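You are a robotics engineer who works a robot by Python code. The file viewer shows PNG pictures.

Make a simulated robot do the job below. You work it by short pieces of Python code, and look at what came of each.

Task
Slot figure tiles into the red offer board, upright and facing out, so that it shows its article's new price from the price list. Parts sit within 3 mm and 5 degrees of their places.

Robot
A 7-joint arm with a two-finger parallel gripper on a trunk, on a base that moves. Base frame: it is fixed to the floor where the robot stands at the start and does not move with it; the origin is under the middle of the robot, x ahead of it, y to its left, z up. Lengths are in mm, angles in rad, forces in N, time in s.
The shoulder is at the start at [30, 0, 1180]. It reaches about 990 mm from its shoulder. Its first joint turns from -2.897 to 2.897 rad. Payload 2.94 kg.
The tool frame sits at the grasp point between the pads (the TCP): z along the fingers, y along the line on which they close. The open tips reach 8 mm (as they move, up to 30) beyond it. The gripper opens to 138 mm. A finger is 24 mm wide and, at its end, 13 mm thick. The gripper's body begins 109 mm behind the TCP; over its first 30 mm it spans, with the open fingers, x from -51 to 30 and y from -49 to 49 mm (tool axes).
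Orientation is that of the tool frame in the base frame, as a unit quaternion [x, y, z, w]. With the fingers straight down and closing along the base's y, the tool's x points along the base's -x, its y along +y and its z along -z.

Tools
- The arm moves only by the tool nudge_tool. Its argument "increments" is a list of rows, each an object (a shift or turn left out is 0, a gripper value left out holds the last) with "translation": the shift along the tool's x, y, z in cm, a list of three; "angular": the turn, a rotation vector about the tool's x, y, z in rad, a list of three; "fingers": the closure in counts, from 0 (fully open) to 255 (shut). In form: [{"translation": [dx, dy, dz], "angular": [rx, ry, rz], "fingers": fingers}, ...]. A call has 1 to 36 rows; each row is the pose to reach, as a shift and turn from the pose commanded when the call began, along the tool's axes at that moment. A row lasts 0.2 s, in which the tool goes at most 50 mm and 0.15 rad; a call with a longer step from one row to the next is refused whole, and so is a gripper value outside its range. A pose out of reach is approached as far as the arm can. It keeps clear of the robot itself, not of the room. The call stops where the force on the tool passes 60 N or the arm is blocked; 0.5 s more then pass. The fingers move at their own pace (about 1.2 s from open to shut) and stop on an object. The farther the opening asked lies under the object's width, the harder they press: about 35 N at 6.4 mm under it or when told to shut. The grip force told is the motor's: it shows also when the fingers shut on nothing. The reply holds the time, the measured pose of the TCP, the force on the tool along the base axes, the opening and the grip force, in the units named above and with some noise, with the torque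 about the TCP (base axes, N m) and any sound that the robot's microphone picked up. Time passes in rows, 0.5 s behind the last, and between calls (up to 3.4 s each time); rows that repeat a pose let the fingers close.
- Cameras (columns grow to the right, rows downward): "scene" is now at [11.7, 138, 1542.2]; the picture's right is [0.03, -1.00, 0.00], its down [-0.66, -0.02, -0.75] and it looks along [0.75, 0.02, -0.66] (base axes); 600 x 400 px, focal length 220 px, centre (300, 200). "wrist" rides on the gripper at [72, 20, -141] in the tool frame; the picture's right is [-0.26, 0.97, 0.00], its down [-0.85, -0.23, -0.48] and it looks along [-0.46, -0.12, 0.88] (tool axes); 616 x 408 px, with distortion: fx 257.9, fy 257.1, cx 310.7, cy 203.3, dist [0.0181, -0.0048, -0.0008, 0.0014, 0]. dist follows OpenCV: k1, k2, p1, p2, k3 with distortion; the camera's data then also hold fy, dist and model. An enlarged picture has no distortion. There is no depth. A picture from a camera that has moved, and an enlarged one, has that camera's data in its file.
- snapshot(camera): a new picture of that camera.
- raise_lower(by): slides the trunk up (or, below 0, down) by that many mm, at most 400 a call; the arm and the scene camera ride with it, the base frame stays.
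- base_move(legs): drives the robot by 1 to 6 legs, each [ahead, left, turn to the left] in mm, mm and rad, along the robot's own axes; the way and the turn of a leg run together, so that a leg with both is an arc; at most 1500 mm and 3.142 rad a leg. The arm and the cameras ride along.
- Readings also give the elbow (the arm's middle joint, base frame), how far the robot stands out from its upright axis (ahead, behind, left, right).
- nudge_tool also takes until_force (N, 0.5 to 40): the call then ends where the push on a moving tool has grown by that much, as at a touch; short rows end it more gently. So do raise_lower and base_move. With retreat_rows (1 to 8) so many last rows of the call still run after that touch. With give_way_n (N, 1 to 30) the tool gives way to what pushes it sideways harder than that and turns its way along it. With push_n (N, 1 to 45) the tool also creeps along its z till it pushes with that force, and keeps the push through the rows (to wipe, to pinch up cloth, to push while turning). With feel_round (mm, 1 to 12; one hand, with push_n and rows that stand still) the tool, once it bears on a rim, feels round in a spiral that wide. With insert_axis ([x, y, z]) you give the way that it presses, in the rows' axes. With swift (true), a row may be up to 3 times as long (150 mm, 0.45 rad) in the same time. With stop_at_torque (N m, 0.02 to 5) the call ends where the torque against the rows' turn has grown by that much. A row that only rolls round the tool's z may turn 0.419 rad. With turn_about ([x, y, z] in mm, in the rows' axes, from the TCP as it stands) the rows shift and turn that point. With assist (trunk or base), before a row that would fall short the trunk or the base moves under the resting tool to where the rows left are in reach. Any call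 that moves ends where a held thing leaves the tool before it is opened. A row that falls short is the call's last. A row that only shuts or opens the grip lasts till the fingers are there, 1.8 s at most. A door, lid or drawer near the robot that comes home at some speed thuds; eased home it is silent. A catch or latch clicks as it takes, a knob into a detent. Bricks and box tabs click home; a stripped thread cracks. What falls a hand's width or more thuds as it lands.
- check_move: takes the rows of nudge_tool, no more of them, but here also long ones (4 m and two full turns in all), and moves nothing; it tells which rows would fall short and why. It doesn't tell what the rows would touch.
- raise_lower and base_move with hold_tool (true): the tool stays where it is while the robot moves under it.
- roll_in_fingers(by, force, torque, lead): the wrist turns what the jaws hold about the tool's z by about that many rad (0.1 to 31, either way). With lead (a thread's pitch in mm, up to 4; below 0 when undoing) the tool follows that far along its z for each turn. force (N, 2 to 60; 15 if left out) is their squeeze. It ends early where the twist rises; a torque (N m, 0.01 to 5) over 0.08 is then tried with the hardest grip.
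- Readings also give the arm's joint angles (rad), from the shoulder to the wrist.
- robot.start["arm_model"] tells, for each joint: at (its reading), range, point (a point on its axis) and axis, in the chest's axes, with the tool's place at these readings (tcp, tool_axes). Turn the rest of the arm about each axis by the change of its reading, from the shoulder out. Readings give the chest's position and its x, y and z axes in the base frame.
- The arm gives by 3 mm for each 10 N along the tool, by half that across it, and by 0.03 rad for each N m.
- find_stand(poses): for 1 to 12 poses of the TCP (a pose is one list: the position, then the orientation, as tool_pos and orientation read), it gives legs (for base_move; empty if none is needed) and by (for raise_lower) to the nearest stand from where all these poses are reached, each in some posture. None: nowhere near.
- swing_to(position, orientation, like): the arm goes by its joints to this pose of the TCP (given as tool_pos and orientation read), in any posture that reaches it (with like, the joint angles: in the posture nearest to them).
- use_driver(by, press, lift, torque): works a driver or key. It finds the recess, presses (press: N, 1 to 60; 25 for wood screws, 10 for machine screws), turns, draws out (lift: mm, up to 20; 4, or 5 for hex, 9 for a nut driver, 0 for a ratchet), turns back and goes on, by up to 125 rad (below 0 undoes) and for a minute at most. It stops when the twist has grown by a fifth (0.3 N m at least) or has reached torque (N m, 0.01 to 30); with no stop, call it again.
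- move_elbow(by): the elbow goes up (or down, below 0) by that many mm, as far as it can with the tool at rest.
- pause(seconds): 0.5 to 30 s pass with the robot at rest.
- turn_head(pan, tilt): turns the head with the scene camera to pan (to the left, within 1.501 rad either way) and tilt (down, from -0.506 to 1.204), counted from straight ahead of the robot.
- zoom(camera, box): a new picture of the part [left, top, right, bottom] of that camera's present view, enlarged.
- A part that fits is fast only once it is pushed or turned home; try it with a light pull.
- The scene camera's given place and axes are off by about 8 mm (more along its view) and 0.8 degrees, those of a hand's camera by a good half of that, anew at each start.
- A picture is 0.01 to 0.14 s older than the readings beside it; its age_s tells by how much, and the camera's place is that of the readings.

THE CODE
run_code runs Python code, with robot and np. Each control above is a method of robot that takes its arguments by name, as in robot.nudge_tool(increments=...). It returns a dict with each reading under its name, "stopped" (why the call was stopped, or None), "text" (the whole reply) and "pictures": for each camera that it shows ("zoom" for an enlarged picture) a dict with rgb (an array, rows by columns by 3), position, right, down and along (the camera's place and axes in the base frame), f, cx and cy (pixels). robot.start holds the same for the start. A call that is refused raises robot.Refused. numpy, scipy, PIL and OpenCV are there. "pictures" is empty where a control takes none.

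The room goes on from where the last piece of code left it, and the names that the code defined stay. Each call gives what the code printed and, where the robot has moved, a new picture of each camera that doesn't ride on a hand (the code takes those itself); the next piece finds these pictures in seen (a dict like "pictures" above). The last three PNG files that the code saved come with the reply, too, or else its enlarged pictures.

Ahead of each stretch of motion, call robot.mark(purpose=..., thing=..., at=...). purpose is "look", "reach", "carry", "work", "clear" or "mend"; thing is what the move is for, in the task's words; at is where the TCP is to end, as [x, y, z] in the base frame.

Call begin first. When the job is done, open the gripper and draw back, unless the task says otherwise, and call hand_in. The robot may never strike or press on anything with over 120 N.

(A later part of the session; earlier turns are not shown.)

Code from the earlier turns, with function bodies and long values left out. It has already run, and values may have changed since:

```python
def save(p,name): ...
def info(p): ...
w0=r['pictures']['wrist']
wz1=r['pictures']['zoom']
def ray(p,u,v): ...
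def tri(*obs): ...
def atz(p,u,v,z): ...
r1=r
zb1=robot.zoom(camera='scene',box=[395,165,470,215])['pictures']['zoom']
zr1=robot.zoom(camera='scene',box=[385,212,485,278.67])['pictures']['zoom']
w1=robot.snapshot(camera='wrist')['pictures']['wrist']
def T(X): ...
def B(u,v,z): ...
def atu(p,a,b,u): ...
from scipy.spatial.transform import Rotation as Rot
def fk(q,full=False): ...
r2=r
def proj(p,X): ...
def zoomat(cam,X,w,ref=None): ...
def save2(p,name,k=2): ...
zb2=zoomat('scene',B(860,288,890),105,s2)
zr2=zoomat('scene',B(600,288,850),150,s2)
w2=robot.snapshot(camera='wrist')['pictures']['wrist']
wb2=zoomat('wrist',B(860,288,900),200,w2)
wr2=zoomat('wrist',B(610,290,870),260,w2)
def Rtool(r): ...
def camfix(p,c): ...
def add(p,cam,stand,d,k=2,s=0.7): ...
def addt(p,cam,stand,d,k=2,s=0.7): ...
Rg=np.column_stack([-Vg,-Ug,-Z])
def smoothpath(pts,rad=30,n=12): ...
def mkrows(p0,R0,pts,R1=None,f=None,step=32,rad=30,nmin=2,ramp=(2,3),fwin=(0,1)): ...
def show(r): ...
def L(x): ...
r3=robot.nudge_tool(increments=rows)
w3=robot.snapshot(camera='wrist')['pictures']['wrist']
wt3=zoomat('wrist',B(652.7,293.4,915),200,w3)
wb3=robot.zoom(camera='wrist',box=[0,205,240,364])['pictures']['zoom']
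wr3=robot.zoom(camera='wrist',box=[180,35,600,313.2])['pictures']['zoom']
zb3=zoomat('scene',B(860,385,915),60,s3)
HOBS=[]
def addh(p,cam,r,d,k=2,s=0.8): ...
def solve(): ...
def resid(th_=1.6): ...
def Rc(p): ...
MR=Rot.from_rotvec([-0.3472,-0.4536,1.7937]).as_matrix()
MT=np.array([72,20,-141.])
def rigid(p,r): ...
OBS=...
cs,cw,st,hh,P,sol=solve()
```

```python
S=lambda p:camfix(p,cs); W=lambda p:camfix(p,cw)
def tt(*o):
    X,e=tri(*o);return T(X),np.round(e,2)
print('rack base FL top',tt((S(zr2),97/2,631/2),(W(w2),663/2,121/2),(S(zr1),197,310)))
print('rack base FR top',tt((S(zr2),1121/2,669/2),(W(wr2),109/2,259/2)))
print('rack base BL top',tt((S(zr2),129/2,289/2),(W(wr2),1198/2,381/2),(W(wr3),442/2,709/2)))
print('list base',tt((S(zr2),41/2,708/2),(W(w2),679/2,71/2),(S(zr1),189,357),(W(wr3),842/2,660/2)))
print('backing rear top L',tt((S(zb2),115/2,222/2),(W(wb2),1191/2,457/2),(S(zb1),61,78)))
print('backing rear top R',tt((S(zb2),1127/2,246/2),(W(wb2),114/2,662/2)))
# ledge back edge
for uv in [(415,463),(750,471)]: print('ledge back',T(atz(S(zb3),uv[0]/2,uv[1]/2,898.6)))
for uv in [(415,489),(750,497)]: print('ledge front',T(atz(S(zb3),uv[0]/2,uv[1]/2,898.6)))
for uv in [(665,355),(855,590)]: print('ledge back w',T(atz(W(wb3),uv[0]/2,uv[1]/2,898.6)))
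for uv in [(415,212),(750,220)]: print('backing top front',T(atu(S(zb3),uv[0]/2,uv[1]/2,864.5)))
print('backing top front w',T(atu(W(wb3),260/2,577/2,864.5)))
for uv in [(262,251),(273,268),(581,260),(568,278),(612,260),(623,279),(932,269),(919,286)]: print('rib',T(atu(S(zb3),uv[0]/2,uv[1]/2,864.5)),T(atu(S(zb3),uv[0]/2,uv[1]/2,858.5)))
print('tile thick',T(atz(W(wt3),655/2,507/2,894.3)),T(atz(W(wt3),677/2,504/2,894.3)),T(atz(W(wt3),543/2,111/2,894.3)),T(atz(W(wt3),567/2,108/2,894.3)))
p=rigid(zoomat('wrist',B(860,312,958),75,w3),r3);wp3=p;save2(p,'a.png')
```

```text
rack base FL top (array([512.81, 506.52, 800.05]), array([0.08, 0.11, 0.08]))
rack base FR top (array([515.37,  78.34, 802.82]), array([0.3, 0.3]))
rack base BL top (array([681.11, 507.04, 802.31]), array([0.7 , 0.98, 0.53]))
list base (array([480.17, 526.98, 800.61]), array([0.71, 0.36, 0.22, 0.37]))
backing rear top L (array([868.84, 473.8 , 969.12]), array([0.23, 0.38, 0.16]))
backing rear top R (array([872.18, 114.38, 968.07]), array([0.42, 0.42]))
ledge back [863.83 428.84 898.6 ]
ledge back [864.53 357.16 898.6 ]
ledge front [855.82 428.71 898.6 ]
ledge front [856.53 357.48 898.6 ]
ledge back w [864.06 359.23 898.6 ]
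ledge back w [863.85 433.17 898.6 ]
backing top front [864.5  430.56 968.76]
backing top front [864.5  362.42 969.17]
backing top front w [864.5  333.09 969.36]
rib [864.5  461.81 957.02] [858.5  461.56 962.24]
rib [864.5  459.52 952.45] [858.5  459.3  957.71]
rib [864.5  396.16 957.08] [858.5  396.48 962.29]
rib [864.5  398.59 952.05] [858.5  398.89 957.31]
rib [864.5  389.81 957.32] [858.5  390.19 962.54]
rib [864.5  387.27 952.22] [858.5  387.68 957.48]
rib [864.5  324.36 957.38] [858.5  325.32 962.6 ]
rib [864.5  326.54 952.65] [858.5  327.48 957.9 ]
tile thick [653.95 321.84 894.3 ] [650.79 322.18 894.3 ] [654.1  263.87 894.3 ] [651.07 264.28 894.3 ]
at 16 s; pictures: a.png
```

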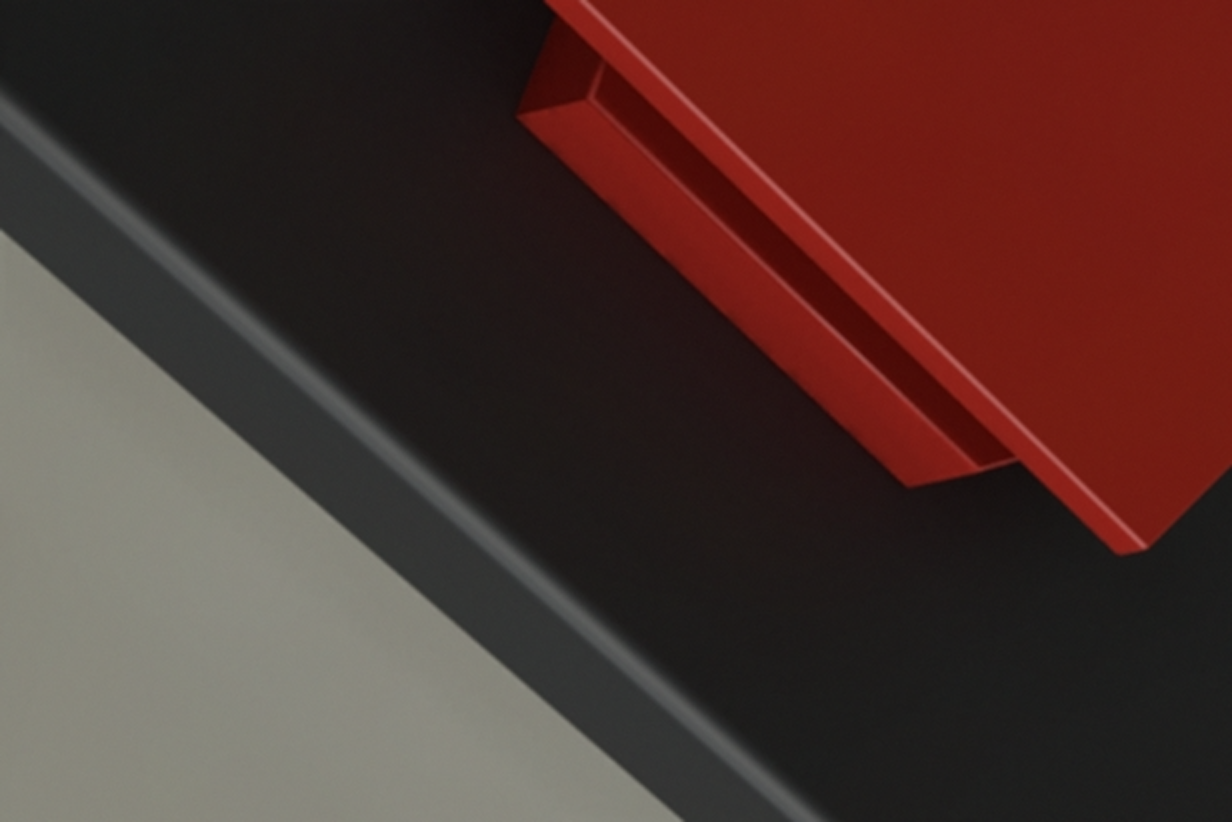

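```python
cmd=B(652.6,293.4,951.95)
def go(pts,R0=None,R1=None,f=None,extra=None,step=32,rad=30,ramp=(2,3),fwin=(0,1),nmin=2,**kw):
    global cmd
    R0_=Rg if R0 is None else R0
    rows=mkrows(cmd,R0_,[B(*p) for p in pts],R1,f=f,step=step,rad=rad,ramp=ramp,fwin=fwin,nmin=nmin)
    for g in (extra or []): rows.append(dict(rows[-1],fingers=g))
    r=robot.nudge_tool(increments=rows,**kw)
    cmd=B(*pts[-1]) if not r['stopped'] else np.array(r['tool_pos'])
    print(len(rows),'rows');show(r);return r
ZG=905.3
robot.mark(purpose='reach',thing='figure tile 1',at=L(B(652.6,293.2,ZG)))
Rnow=Rg@Rot.from_rotvec(np.radians([-0.1,-0.1,-0.1])).as_matrix()
r4=go([(652.6,293.2,ZG)],R0=Rnow,R1=Rg,f=(200,220),extra=[255],step=16)
def pics(r,X,name,ww=200,ws=80):
    w=robot.snapshot(camera='wrist')['pictures']['wrist'];s=robot.snapshot(camera='scene')['pictures']['scene']
    a=rigid(zoomat('wrist',B(*X),ww,w),r);b=zoomat('scene',B(*X),ws,s)
    save2(a,name+'w.png');save2(b,name+'s.png');return rigid(w,r),s,a,b
w4,s4,wt4,zt4=pics(r4,(652.6,293.2,870),'g1',240)
```

```text
6 rows
stopped None | uvz [653.67 292.71 906.4 ] | rot err(tool axes, deg) [-0.09 -0.07  0.46] | F uvz [ 0.49 -0.41 -0.7 ]
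time: 18.2
tool_pos: [698.0, 160.5, 906.4]
orientation: [-0.634, 0.773, 0.001, 0.0]
wrist_force: [0.4, -0.5, -0.7]
ft_torque: [0.0, -0.01, 0.02]
opening: 2.5
grip_force: 32.0
joint angles: [-0.079, 0.607, -0.113, 1.979, 0.124, 0.562, -1.681]
elbow: [492.4, 220.0, 1456.4]
joints allow a turn about the tool's z of: [5.585, -2.269]
trunk travel left (down, up): [-400.0, 53.0]
robot x, y, heading: [231.3, 256.9, -0.186]
stands out: [525.0, 283.0, 283.0, 283.0]
chest position: [230.1, 255.5, 1181.2]
chest axes: [[0.9829, -0.1844, 0.0], [0.1844, 0.9829, 0.0], [0.0, 0.0, 1.0]]
head pan, tilt: [0.033, 0.726]
at 18 s; pictures: scene, g1w.png, g1s.png
```

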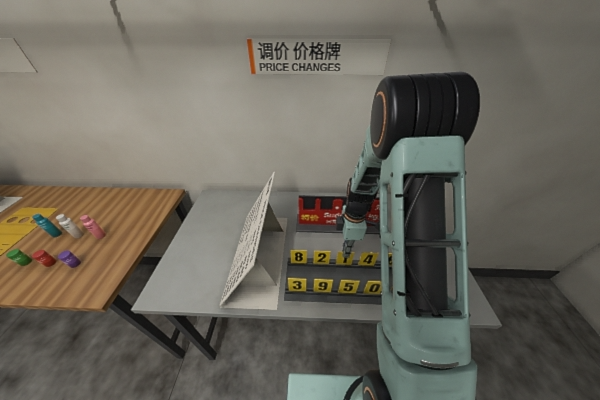

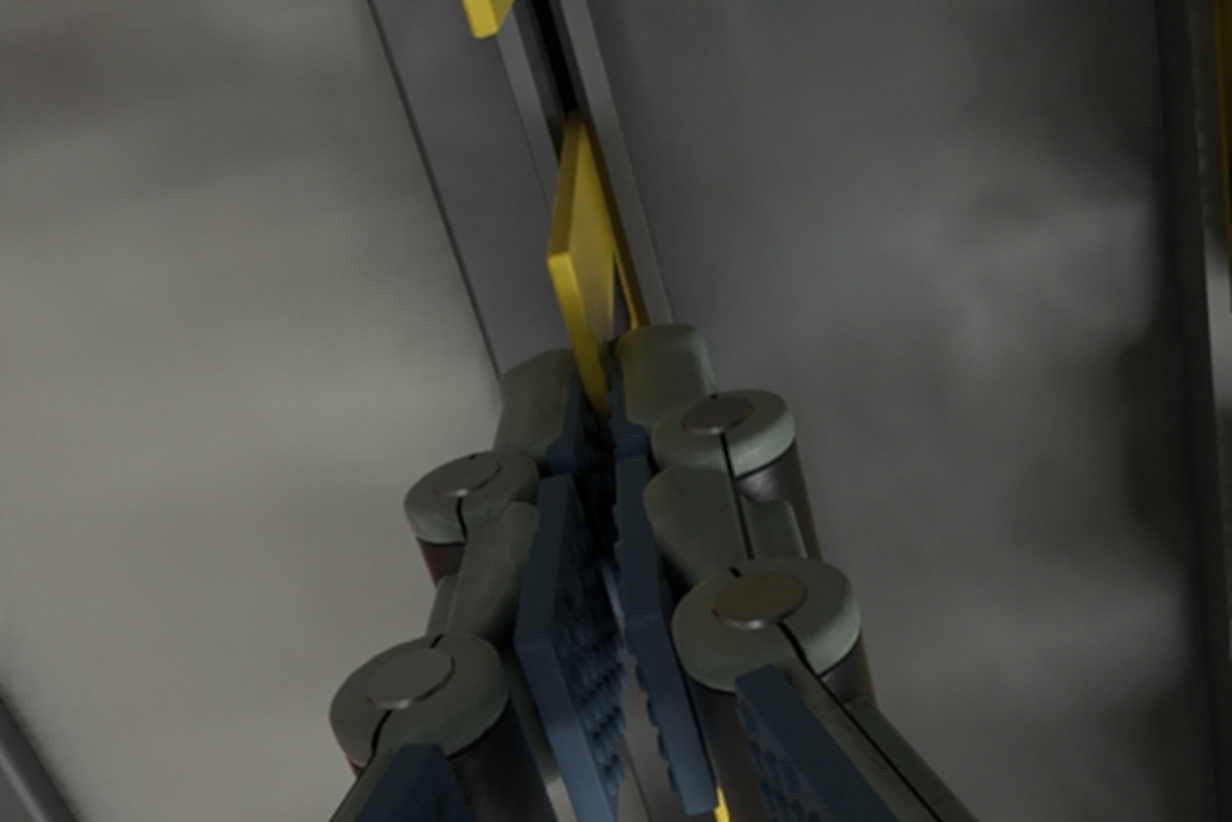

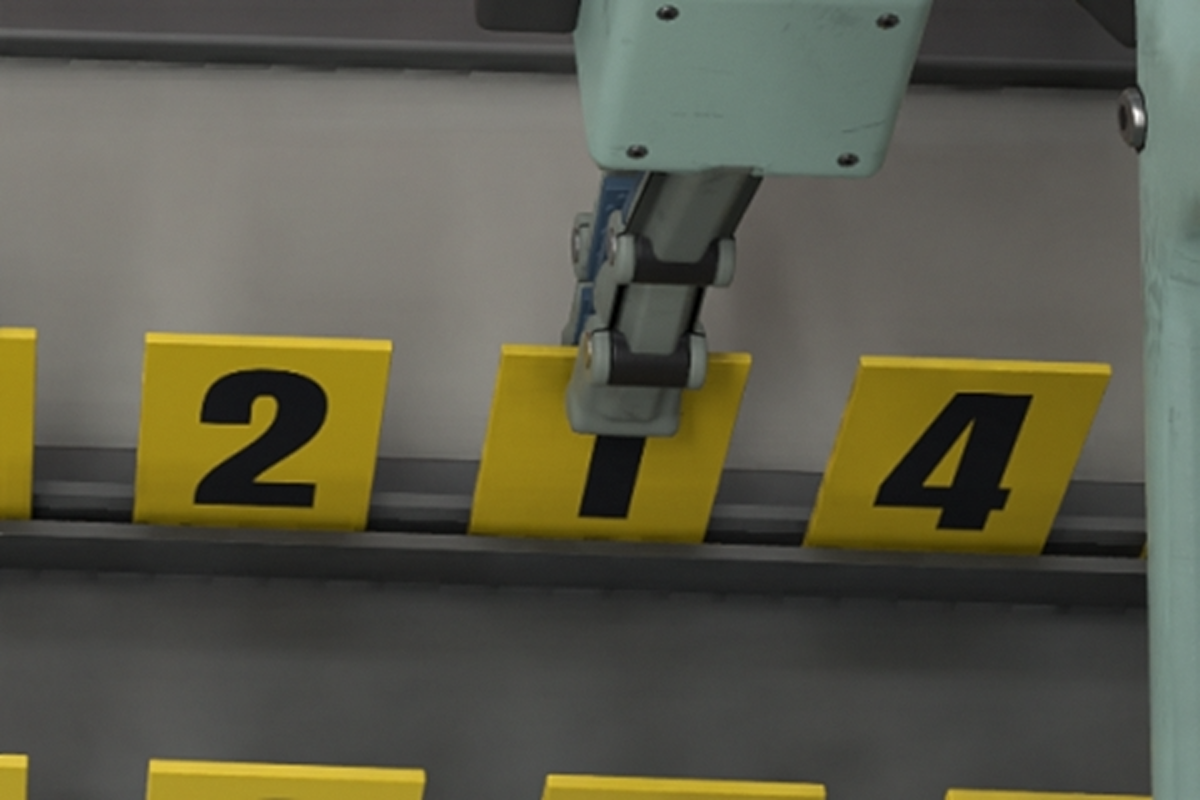

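```python
robot.mark(purpose='carry',thing='figure tile 1',at=L(B(860.5,429,1079)))
r5=go([(652.6,293.2,1000),(815,410,1092),(860.5,429,1079)],rad=[50,40],ramp=(3,3))
w5,s5,wt5,zt5=pics(r5,(861,429,985),'h1',130,70)
save2(w5,'w5.png')
```

```text
15 rows
stopped None | uvz [ 860.69  429.51 1080.1 ] | rot err(tool axes, deg) [-0.07  0.09 -0.12] | F uvz [ 0.76 -0.26  0.  ]
time: 21.5
tool_pos: [927.6, 254.6, 1080.1]
orientation: [-0.638, 0.77, 0.0, -0.001]
wrist_force: [0.7, -0.4, 0.0]
ft_torque: [-0.02, 0.04, 0.0]
opening: 2.5
grip_force: 31.6
joint angles: [-0.218, 0.963, -0.072, 0.723, 0.058, 1.456, -1.396]
elbow: [573.0, 258.7, 1354.3]
joints allow a turn about the tool's z of: [4.538, -1.745]
trunk travel left (down, up): [-400.0, 53.0]
robot x, y, heading: [231.3, 256.9, -0.186]
stands out: [732.0, 283.0, 283.0, 283.0]
chest position: [230.3, 255.5, 1181.2]
chest axes: [[0.9829, -0.1844, -0.0002], [0.1844, 0.9829, 0.0], [0.0002, 0.0, 1.0]]
head pan, tilt: [0.033, 0.726]
at 22 s; pictures: scene, h1w.png, h1s.png, w5.png
```

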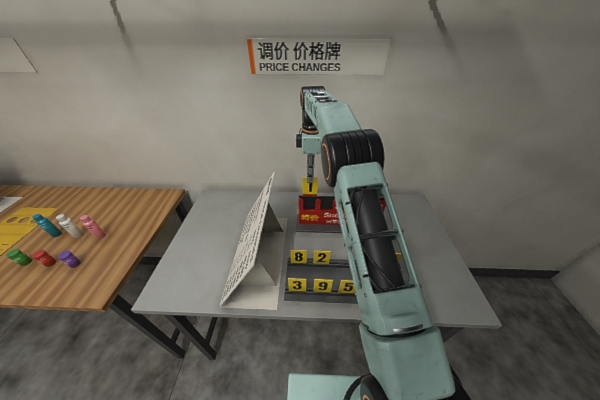

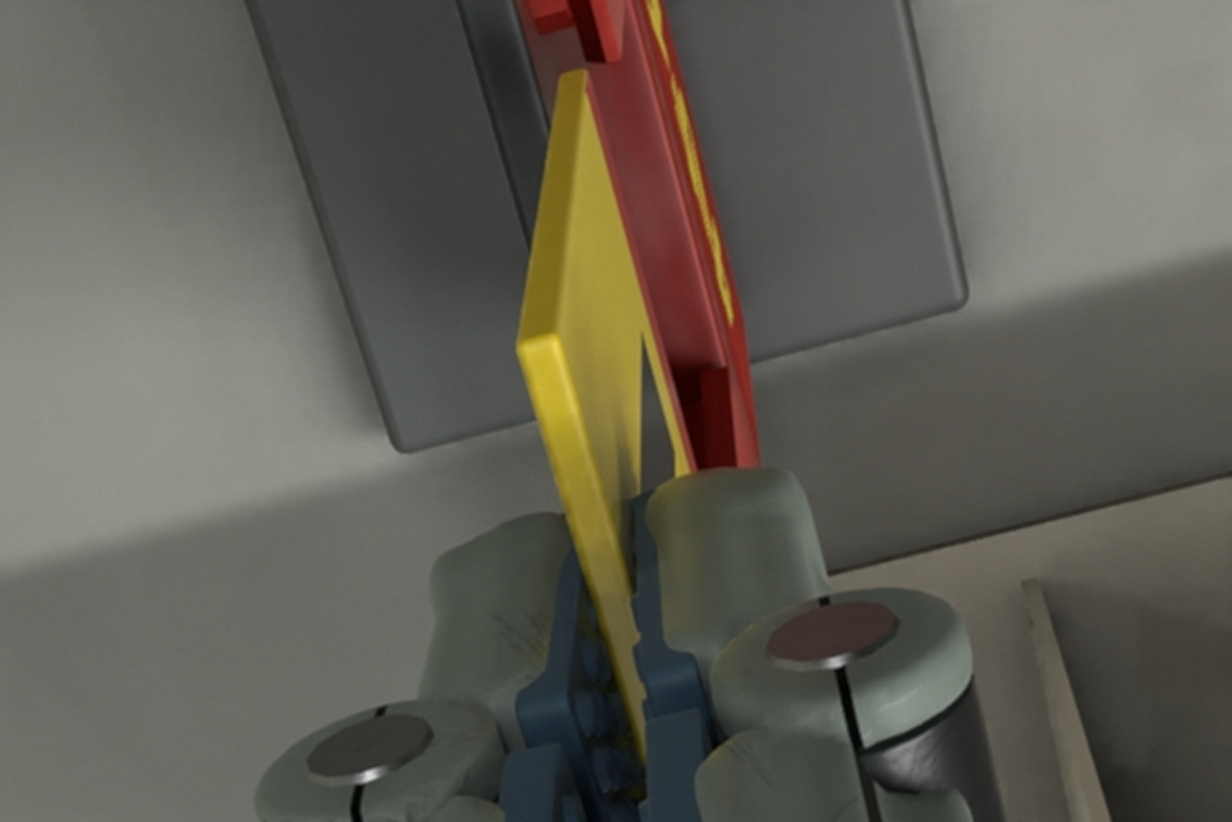

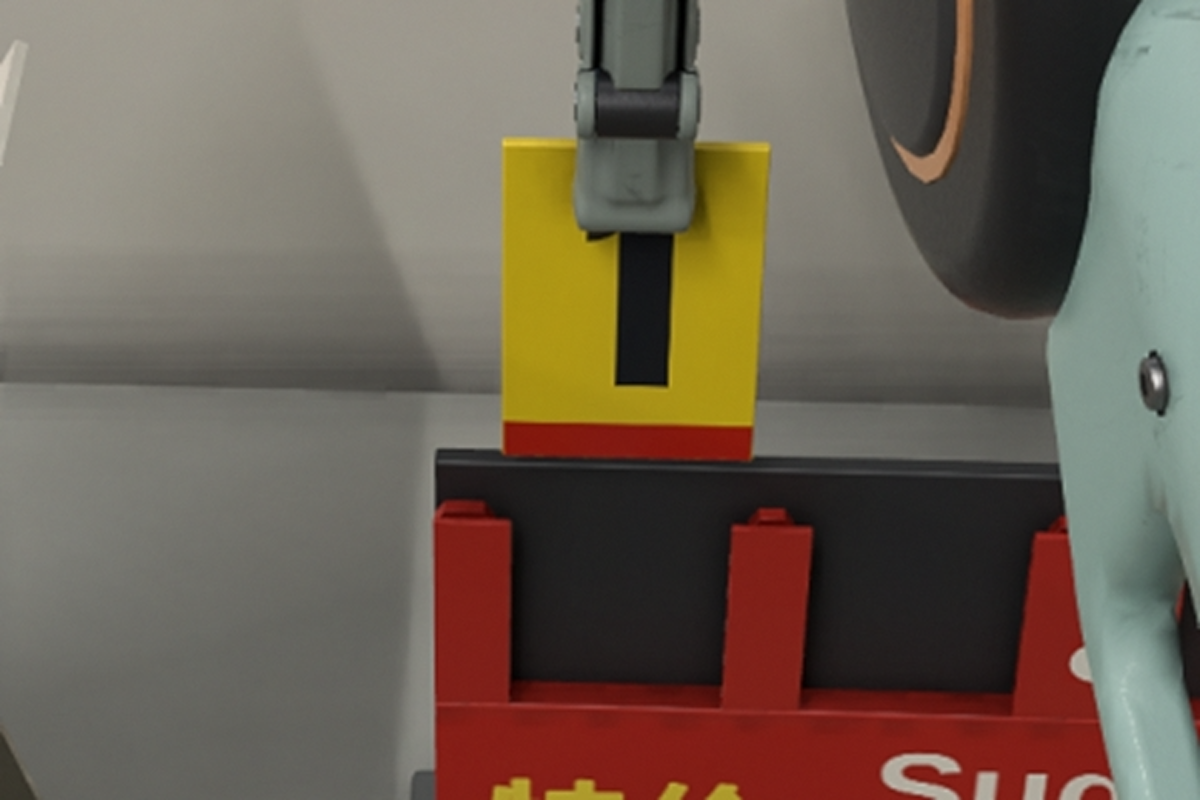

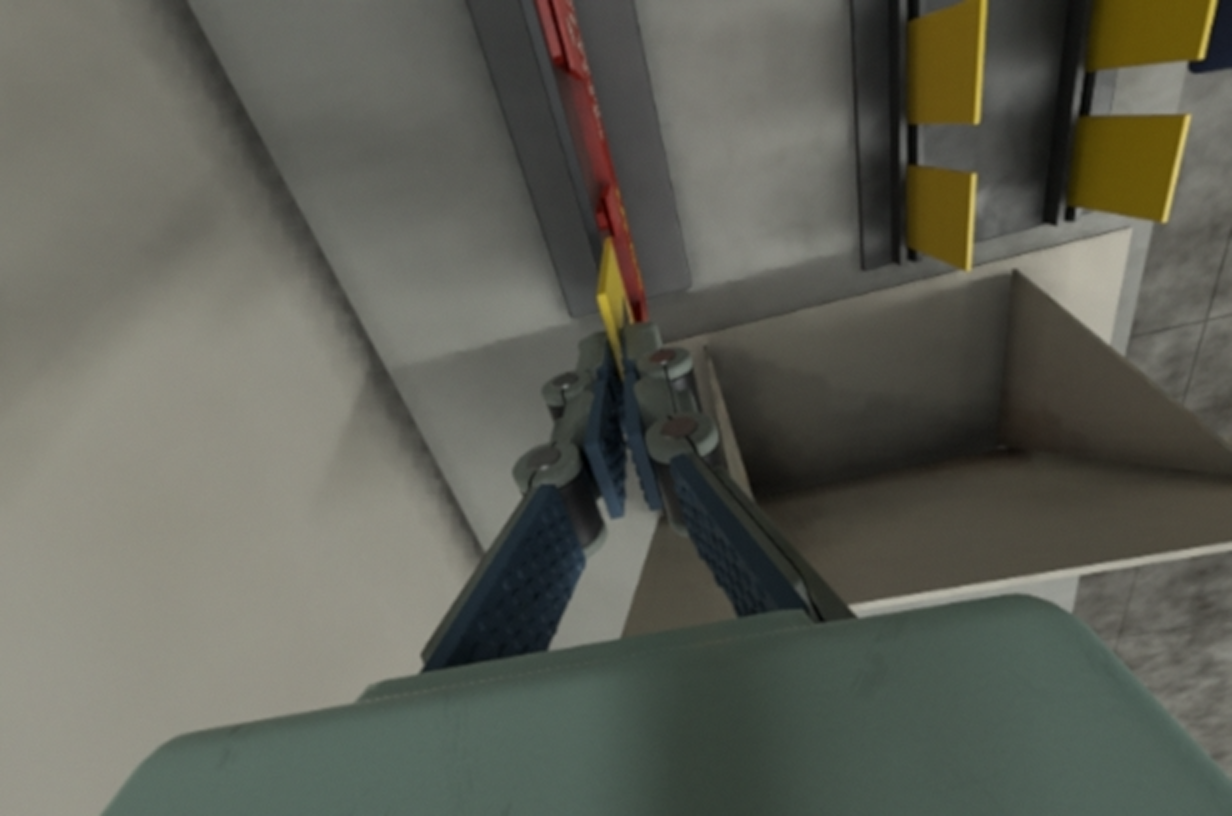

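```python
wq5=rigid(zoomat('wrist',B(861,398,965),70,w5),r5);save2(wq5,'a.png')
print('BR front',tt((S(zt5),752/2,461/2),(W(wt5),588/2,70/2)))
print('TR front',tt((S(zt5),771/2,151/2),(W(wt5),558/2,339/2)))
ut=859.3
for n,uv in dict(BL=(503,455),BR=(752,461),TL=(502,146),TR=(771,151)).items(): print(n,T(atu(S(zt5),uv[0]/2,uv[1]/2,ut)))
for n,uv in dict(p0TR=(511,520),p1TL=(733,526),p1TR=(813,528)).items(): print(n,T(atu(S(zt5),uv[0]/2,uv[1]/2,856)))
for n,uv in dict(lipTLfront=(607,61),lipTLback=(587,61),ribTLback=(535,29),ribTLfront=(572,24)).items(): print(n,T(atz(W(wt5),uv[0]/2,uv[1]/2,958.3)))
for n,uv in dict(tileback=(559,74),tilefront=(588,70),tilefront2=(691,470)).items(): print(n,T(atz(W(wt5),uv[0]/2,uv[1]/2,976)))
```

```text
BR front (array([859.25, 399.36, 976.64]), array([0.74, 0.74]))
TR front (array([ 859.35,  399.77, 1066.28]), array([1.04, 1.04]))
BL [859.3  457.35 976.  ]
BR [859.3  398.63 976.34]
TL [ 859.3   457.99 1065.35]
TR [ 859.3   398.79 1065.84]
p0TR [856.   455.23 958.54]
p1TL [856.   402.33 958.69]
p1TR [856.   383.33 958.79]
lipTLfront [858.51 402.88 958.3 ]
lipTLback [860.55 402.34 958.3 ]
ribTLback [864.97 397.83 958.3 ]
ribTLfront [861.08 398.33 958.3 ]
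tileback [862.33 399.84 976.  ]
tilefront [859.45 400.2  976.  ]
tilefront2 [859.75 442.86 976.  ]
at 22 s; pictures: a.png
```

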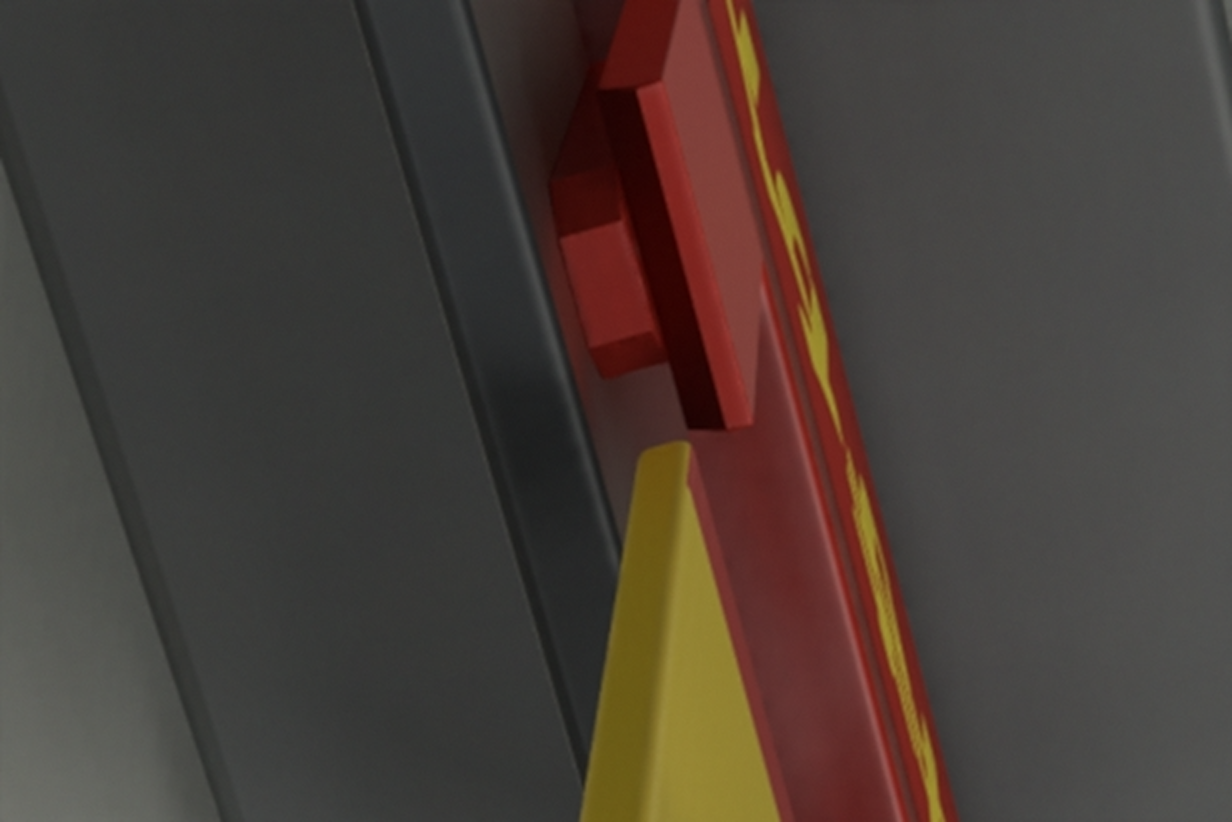

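```python
for n,uv,z in [('lip front',(752,425),958.5),('lip top back',(724,428),958.5),('lip inner',(689,428),953.5),('rib top back',(589,347),958.5),('rib chamfer bottom',(602,378),953.5),('backing top front',(612,540),969),('tile back',(639,452),976.3),('tile front',(691,441),976.3)]:
    print(n,T(atz(W(wq5),uv[0]/2,uv[1]/2,z)))
```

```text
lip front [857.1  403.16 958.5 ]
lip top back [858.68 402.91 958.5 ]
lip inner [860.95 403.25 953.5 ]
rib top back [864.89 396.71 958.5 ]
rib chamfer bottom [865.07 399.29 953.5 ]
backing top front [865.57 405.3  969.  ]
tile back [862.26 399.9  976.3 ]
tile front [859.44 400.06 976.3 ]
at 22 s; pictures: none, as the robot has not moved
```

```python
robot.mark(purpose='carry',thing='figure tile 1',at=L(B(862.5,429.7,1002)))
r6=go([(862.4,429.7,1068),(862.5,429.7,999)],rad=4,step=5,ramp=(1,2),until_force=5)
w6,s6,wt6,zt6=pics(r6,(861,429,950),'i1',180,70)
```

```text
18 rows
stopped None | uvz [861.87 430.76 999.5 ] | rot err(tool axes, deg) [ 0.02  0.16 -0.12] | F uvz [-0.71 -0.55 -0.7 ]
time: 25.3
tool_pos: [929.0, 255.6, 999.5]
orientation: [-0.638, 0.77, -0.001, -0.001]
wrist_force: [-0.8, -0.4, -0.7]
ft_torque: [0.03, 0.01, 0.01]
opening: 2.5
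grip_force: 31.9
joint angles: [-0.236, 1.019, -0.103, 0.845, 0.089, 1.279, -1.412]
elbow: [584.9, 263.0, 1338.6]
joints allow a turn about the tool's z of: [4.712, -1.745]
trunk travel left (down, up): [-400.0, 53.0]
robot x, y, heading: [231.3, 256.9, -0.186]
stands out: [735.0, 283.0, 283.0, 283.0]
chest position: [230.0, 255.9, 1179.9]
chest axes: [[0.9829, -0.1844, 0.0], [0.1844, 0.9829, -0.0001], [0.0, 0.0001, 1.0]]
head pan, tilt: [0.033, 0.726]
at 25 s; pictures: scene, i1w.png, i1s.png
```

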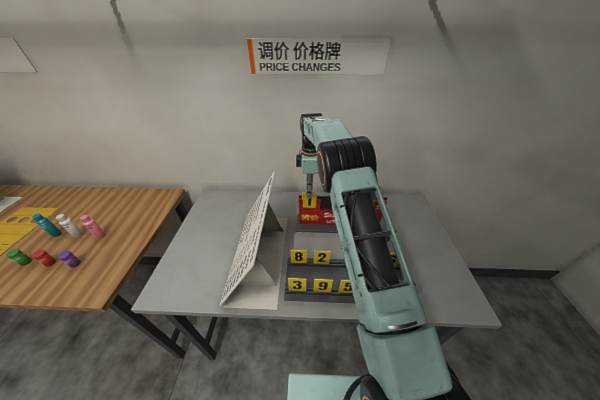

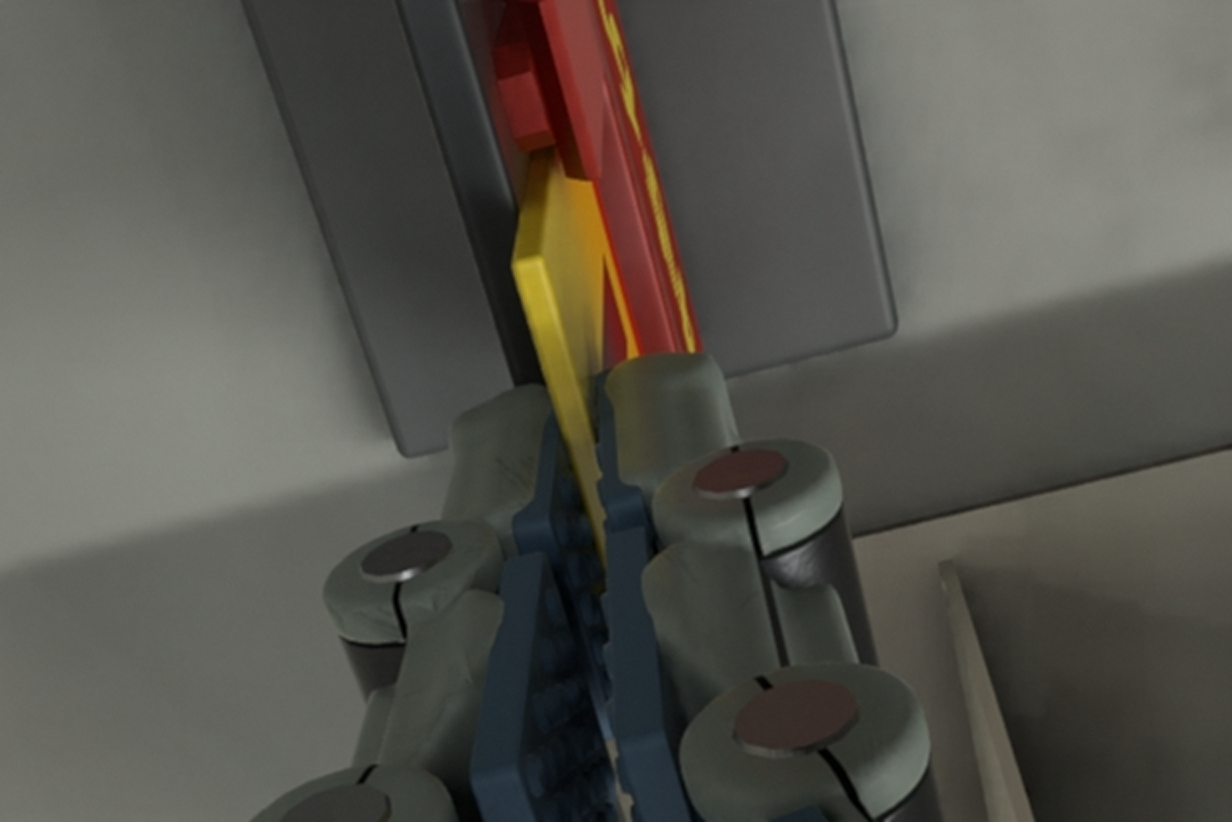

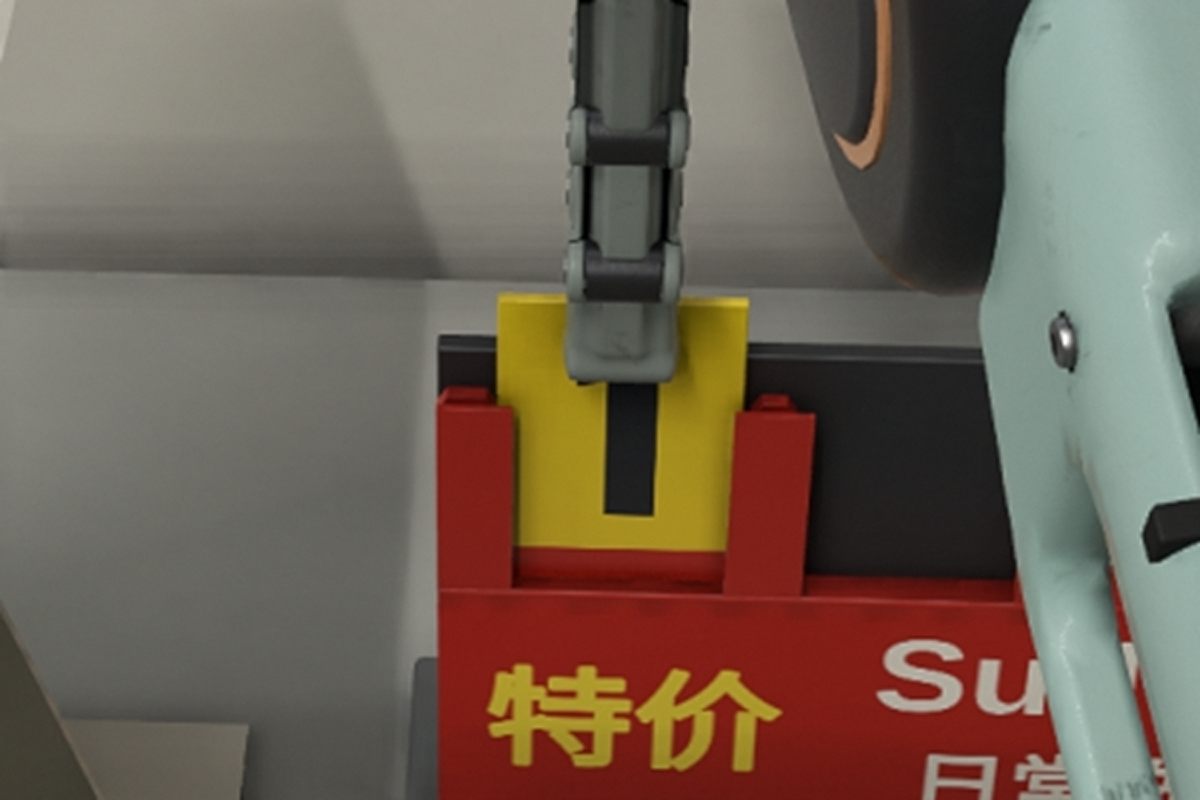

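```python
for n,uv in dict(stripeL=(520,547),stripeR=(720,551),bot=(620,579),TL=(498,301),TR=(749,306)).items(): print(n,T(atu(S(zt6),uv[0]/2,uv[1]/2,860.5)))
for n,uv in dict(stripeL=(504,421),stripeR=(753,427)).items(): print('before',n,T(atu(S(zt5),uv[0]/2,uv[1]/2,858.5)))
for n,uv in dict(p0TR=(514,407),p1TL=(736,412),ledge=(620,593)).items(): print(n,T(atu(S(zt6),uv[0]/2,uv[1]/2,856)))
def intool(p,r,u,v,y=1.5):
    o,d=ray(W(p),u,v);R=Rtool(r);o=R.T@(o-np.array(r['tool_pos']));d=R.T@d
    return o+d*(29-o[0])/d[0]
print(intool(wt4,r4,569/2,254/2),intool(wt5,r5,558/2,339/2),intool(wt6,r6,541/2,259/2))
p=zoomat('scene',B(861,415,910),34,s6);save2(p,'a.png');zq6=p
print(w5['orig'][0],w6['orig'][0],w5['position'],w6['position'],s5['position'],s6['position'])
```

```text
stripeL [860.5  453.43 908.29]
stripeR [860.5  403.87 909.01]
bot [860.5  428.36 898.35]
TL [860.5  459.18 987.36]
TR [860.5  400.46 987.99]
before stripeL [858.5  457.14 987.13]
before stripeR [858.5  398.95 987.43]
p0TR [856.   455.07 958.4 ]
p1TL [856.   402.2  958.87]
ledge [856.   428.28 897.84]
[29.    1.42 12.62] [29.    1.4  12.65] [29.    1.27 12.79]
[ 893.1  187.6 1220.4] [ 897.5  188.  1141.7] [ 894.78  187.75 1221.24] [ 896.    188.97 1140.7 ] [ 267.5  388.6 1542.2] [ 267.2  388.8 1541.5]
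at 25 s; pictures: a.png
```

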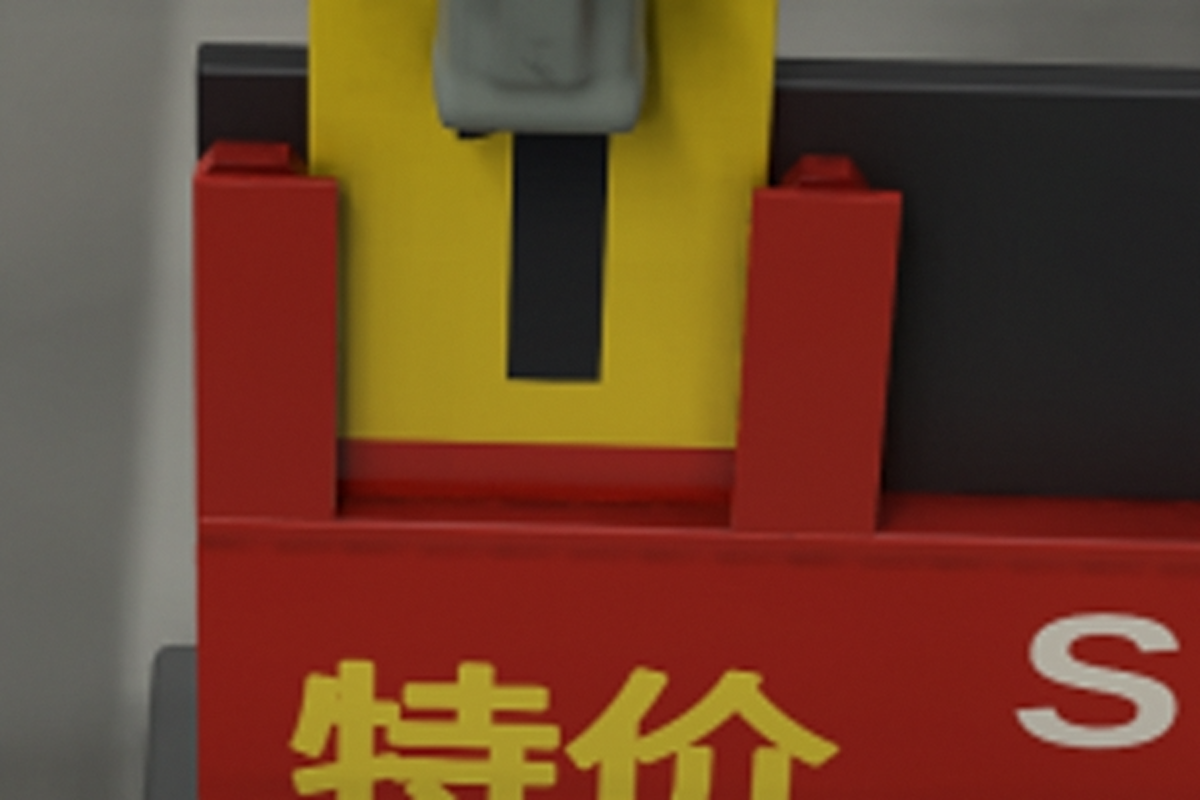

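```python
robot.mark(purpose='work',thing='figure tile 1',at=L(B(862.5,429.4,997.5)))
r7=go([(862.5,429.4,996.5)],step=1.5,ramp=(1,1),until_force=3)
w7,s7,wt7,zt7=pics(r7,(861,429,950),'i1',180,70)
```

```text
2 rows
stopped stopped in row 2: the force on the tool changed by as much as was asked; the commanded pose now lies on the row's line, as far along as the tool got | uvz [861.83 430.45 999.5 ] | rot err(tool axes, deg) [ 0.02  0.16 -0.12] | F uvz [-1.35  0.14  1.  ]
time: 26.4
tool_pos: [928.9, 255.3, 999.5]
orientation: [-0.638, 0.77, -0.001, -0.001]
wrist_force: [-1.3, 0.4, 1.0]
ft_torque: [0.01, 0.01, -0.02]
opening: 2.5
grip_force: 31.6
joint angles: [-0.236, 1.019, -0.101, 0.845, 0.089, 1.279, -1.412]
elbow: [584.9, 263.0, 1338.6]
joints allow a turn about the tool's z of: [4.712, -1.745]
trunk travel left (down, up): [-400.0, 54.0]
robot x, y, heading: [231.3, 256.9, -0.186]
stands out: [735.0, 283.0, 283.0, 283.0]
chest position: [230.0, 255.8, 1179.9]
chest axes: [[0.9829, -0.1844, 0.0], [0.1844, 0.9829, 0.0], [0.0, 0.0, 1.0]]
head pan, tilt: [0.033, 0.726]
stopped in row 2: the force on the tool changed by as much as was asked; the commanded pose now lies on the row's line, as far along as the tool got
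at 26 s; pictures: scene, i1w.png, i1s.png
```

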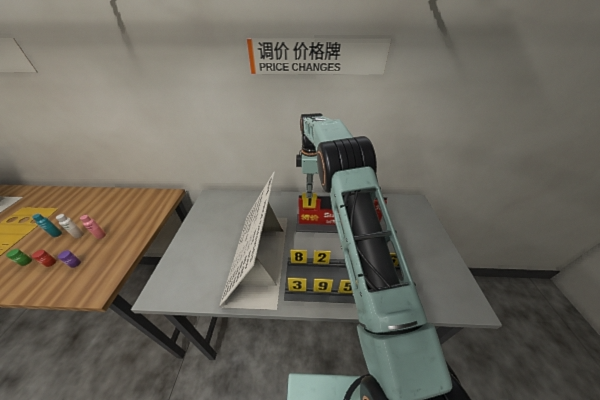

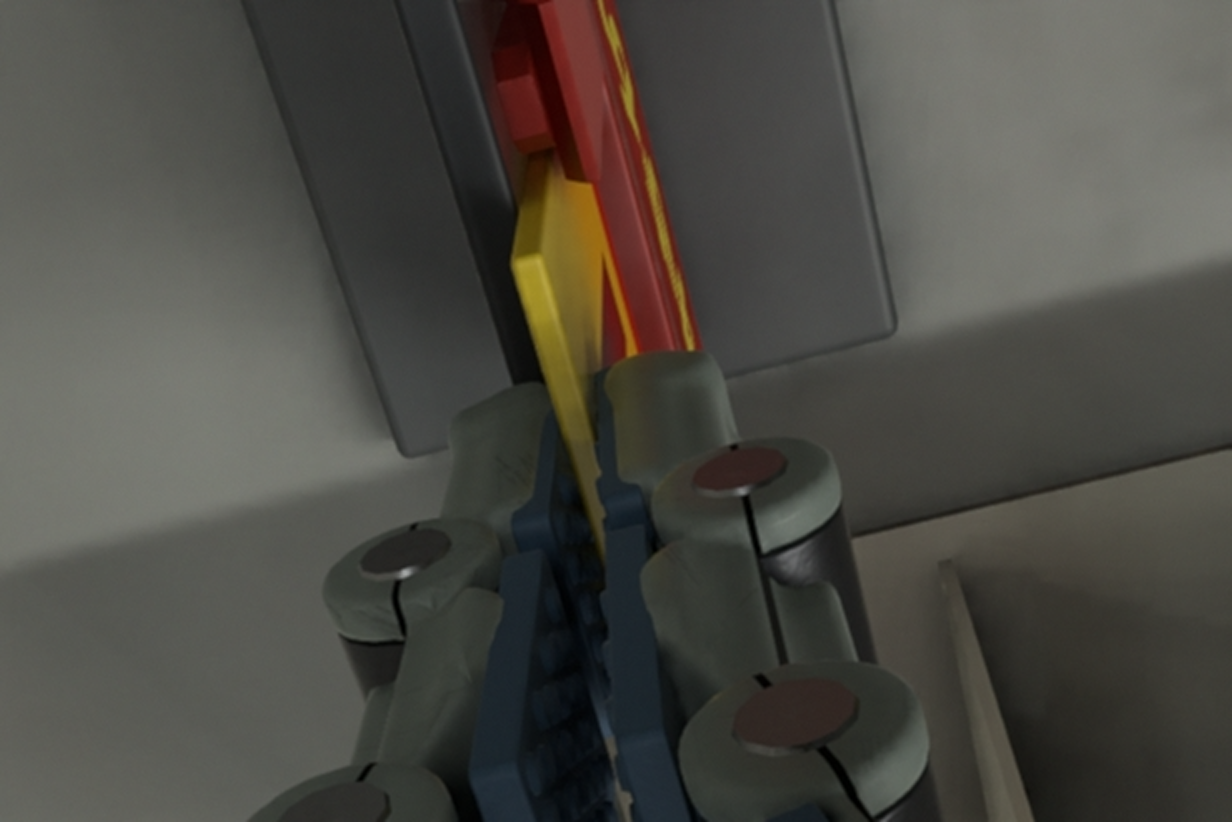

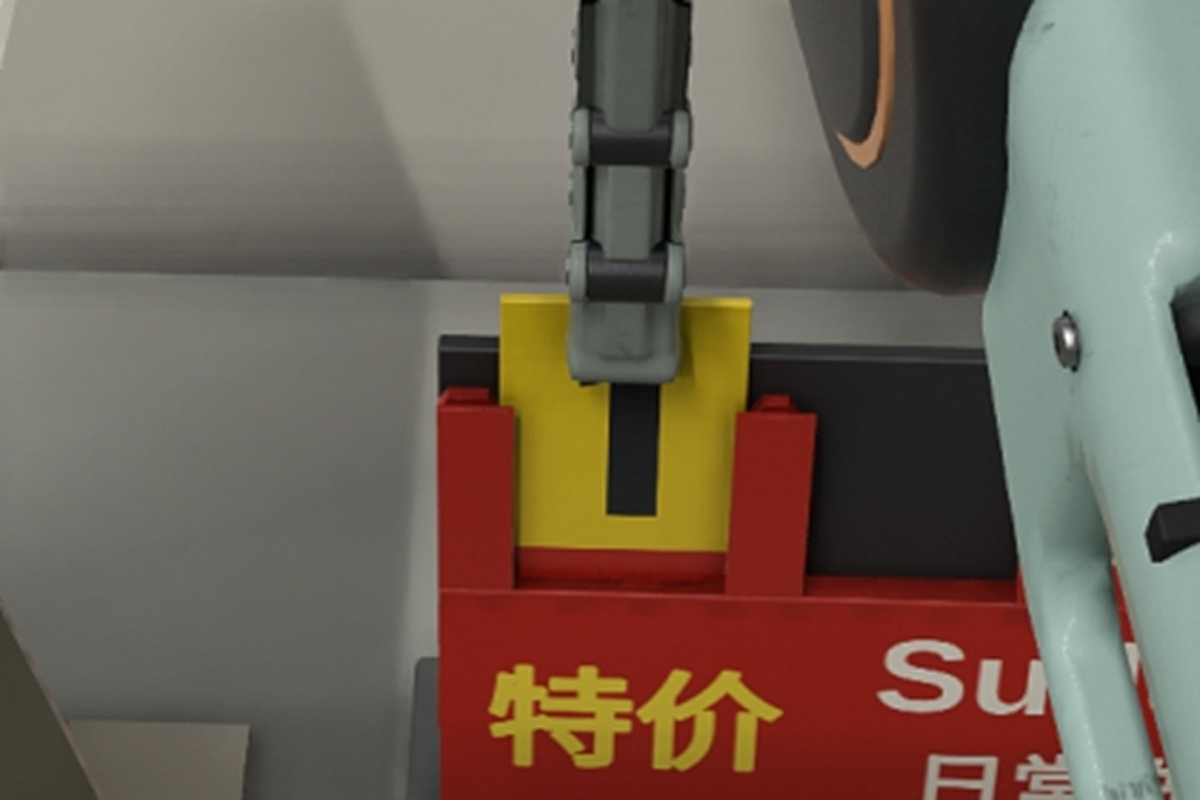

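```python
cmd=B(862.5,429.5,998.8)
def release(name,up=36):
    global cmd
    robot.mark(purpose='clear',thing=name,at=L(cmd+[0,0,up]))
    rows=[{'translation':[0,0,0],'fingers':226}]+[{'translation':[0,0,-up*t/10],'fingers':g} for t,g in ((.2,220),(.6,210),(1,200))]
    r=robot.nudge_tool(increments=rows);cmd=cmd+[0,0,up];show(r);return r
r8=release('figure tile 1')
assert not r8['stopped'] and r8['opening']>15
w8,s8,wt8,zt8=pics(r8,(861,400,950),'j1',240,70)
robot.mark(purpose='reach',thing='figure tile 6',at=L(B(653,123.9,ZG)))
r9=go([(815,385,1045),(653,123.9,990),(653,123.9,ZG)],rad=[30,45],ramp=(2,4),f=(200,215),fwin=(.9,1),extra=[255])
w9,s9,wt9,zt9=pics(r9,(653,123.9,870),'g2',240)
```

```text
stopped None | uvz [ 861.82  428.92 1034.5 ] | rot err(tool axes, deg) [ 0.16 -0.02  0.04] | F uvz [ 0.37  0.18 -0.5 ]
time: 27.8
tool_pos: [928.6, 253.8, 1034.5]
orientation: [-0.637, 0.771, -0.001, 0.001]
wrist_force: [0.4, 0.1, -0.5]
ft_torque: [-0.01, 0.03, 0.01]
opening: 29.6
grip_force: 0.1
joint angles: [-0.23, 0.99, -0.099, 0.799, 0.084, 1.353, -1.41]
elbow: [576.7, 262.4, 1349.4]
joints allow a turn about the tool's z of: [4.712, -1.745]
trunk travel left (down, up): [-400.0, 54.0]
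robot x, y, heading: [231.3, 256.9, -0.186]
stands out: [734.0, 283.0, 283.0, 283.0]
chest position: [229.9, 255.7, 1179.9]
chest axes: [[0.9829, -0.1844, 0.0001], [0.1844, 0.9829, 0.0], [-0.0001, 0.0, 1.0]]
head pan, tilt: [0.033, 0.726]
19 rows
stopped None | uvz [652.37 123.85 905.9 ] | rot err(tool axes, deg) [0.26 0.22 0.04] | F uvz [ 1.51 -0.42  0.4 ]
time: 32.4
tool_pos: [664.0, -4.9, 905.9]
orientation: [-0.637, 0.771, -0.003, 0.0]
wrist_force: [1.4, -0.7, 0.4]
ft_torque: [-0.03, -0.1, 0.04]
opening: 3.0
grip_force: 31.8
joint angles: [0.283, 0.66, -0.117, 1.871, 0.122, 0.613, -2.044]
elbow: [478.6, 135.2, 1441.4]
joints allow a turn about the tool's z of: [5.76, -1.92]
trunk travel left (down, up): [-400.0, 54.0]
robot x, y, heading: [231.3, 256.9, -0.186]
stands out: [526.0, 283.0, 283.0, 283.0]
chest position: [230.1, 255.7, 1180.0]
chest axes: [[0.9829, -0.1844, -0.0001], [0.1844, 0.9829, 0.0], [0.0001, 0.0, 1.0]]
head pan, tilt: [0.033, 0.726]
at 32 s; pictures: scene, j1s.png, g2w.png, g2s.png
```

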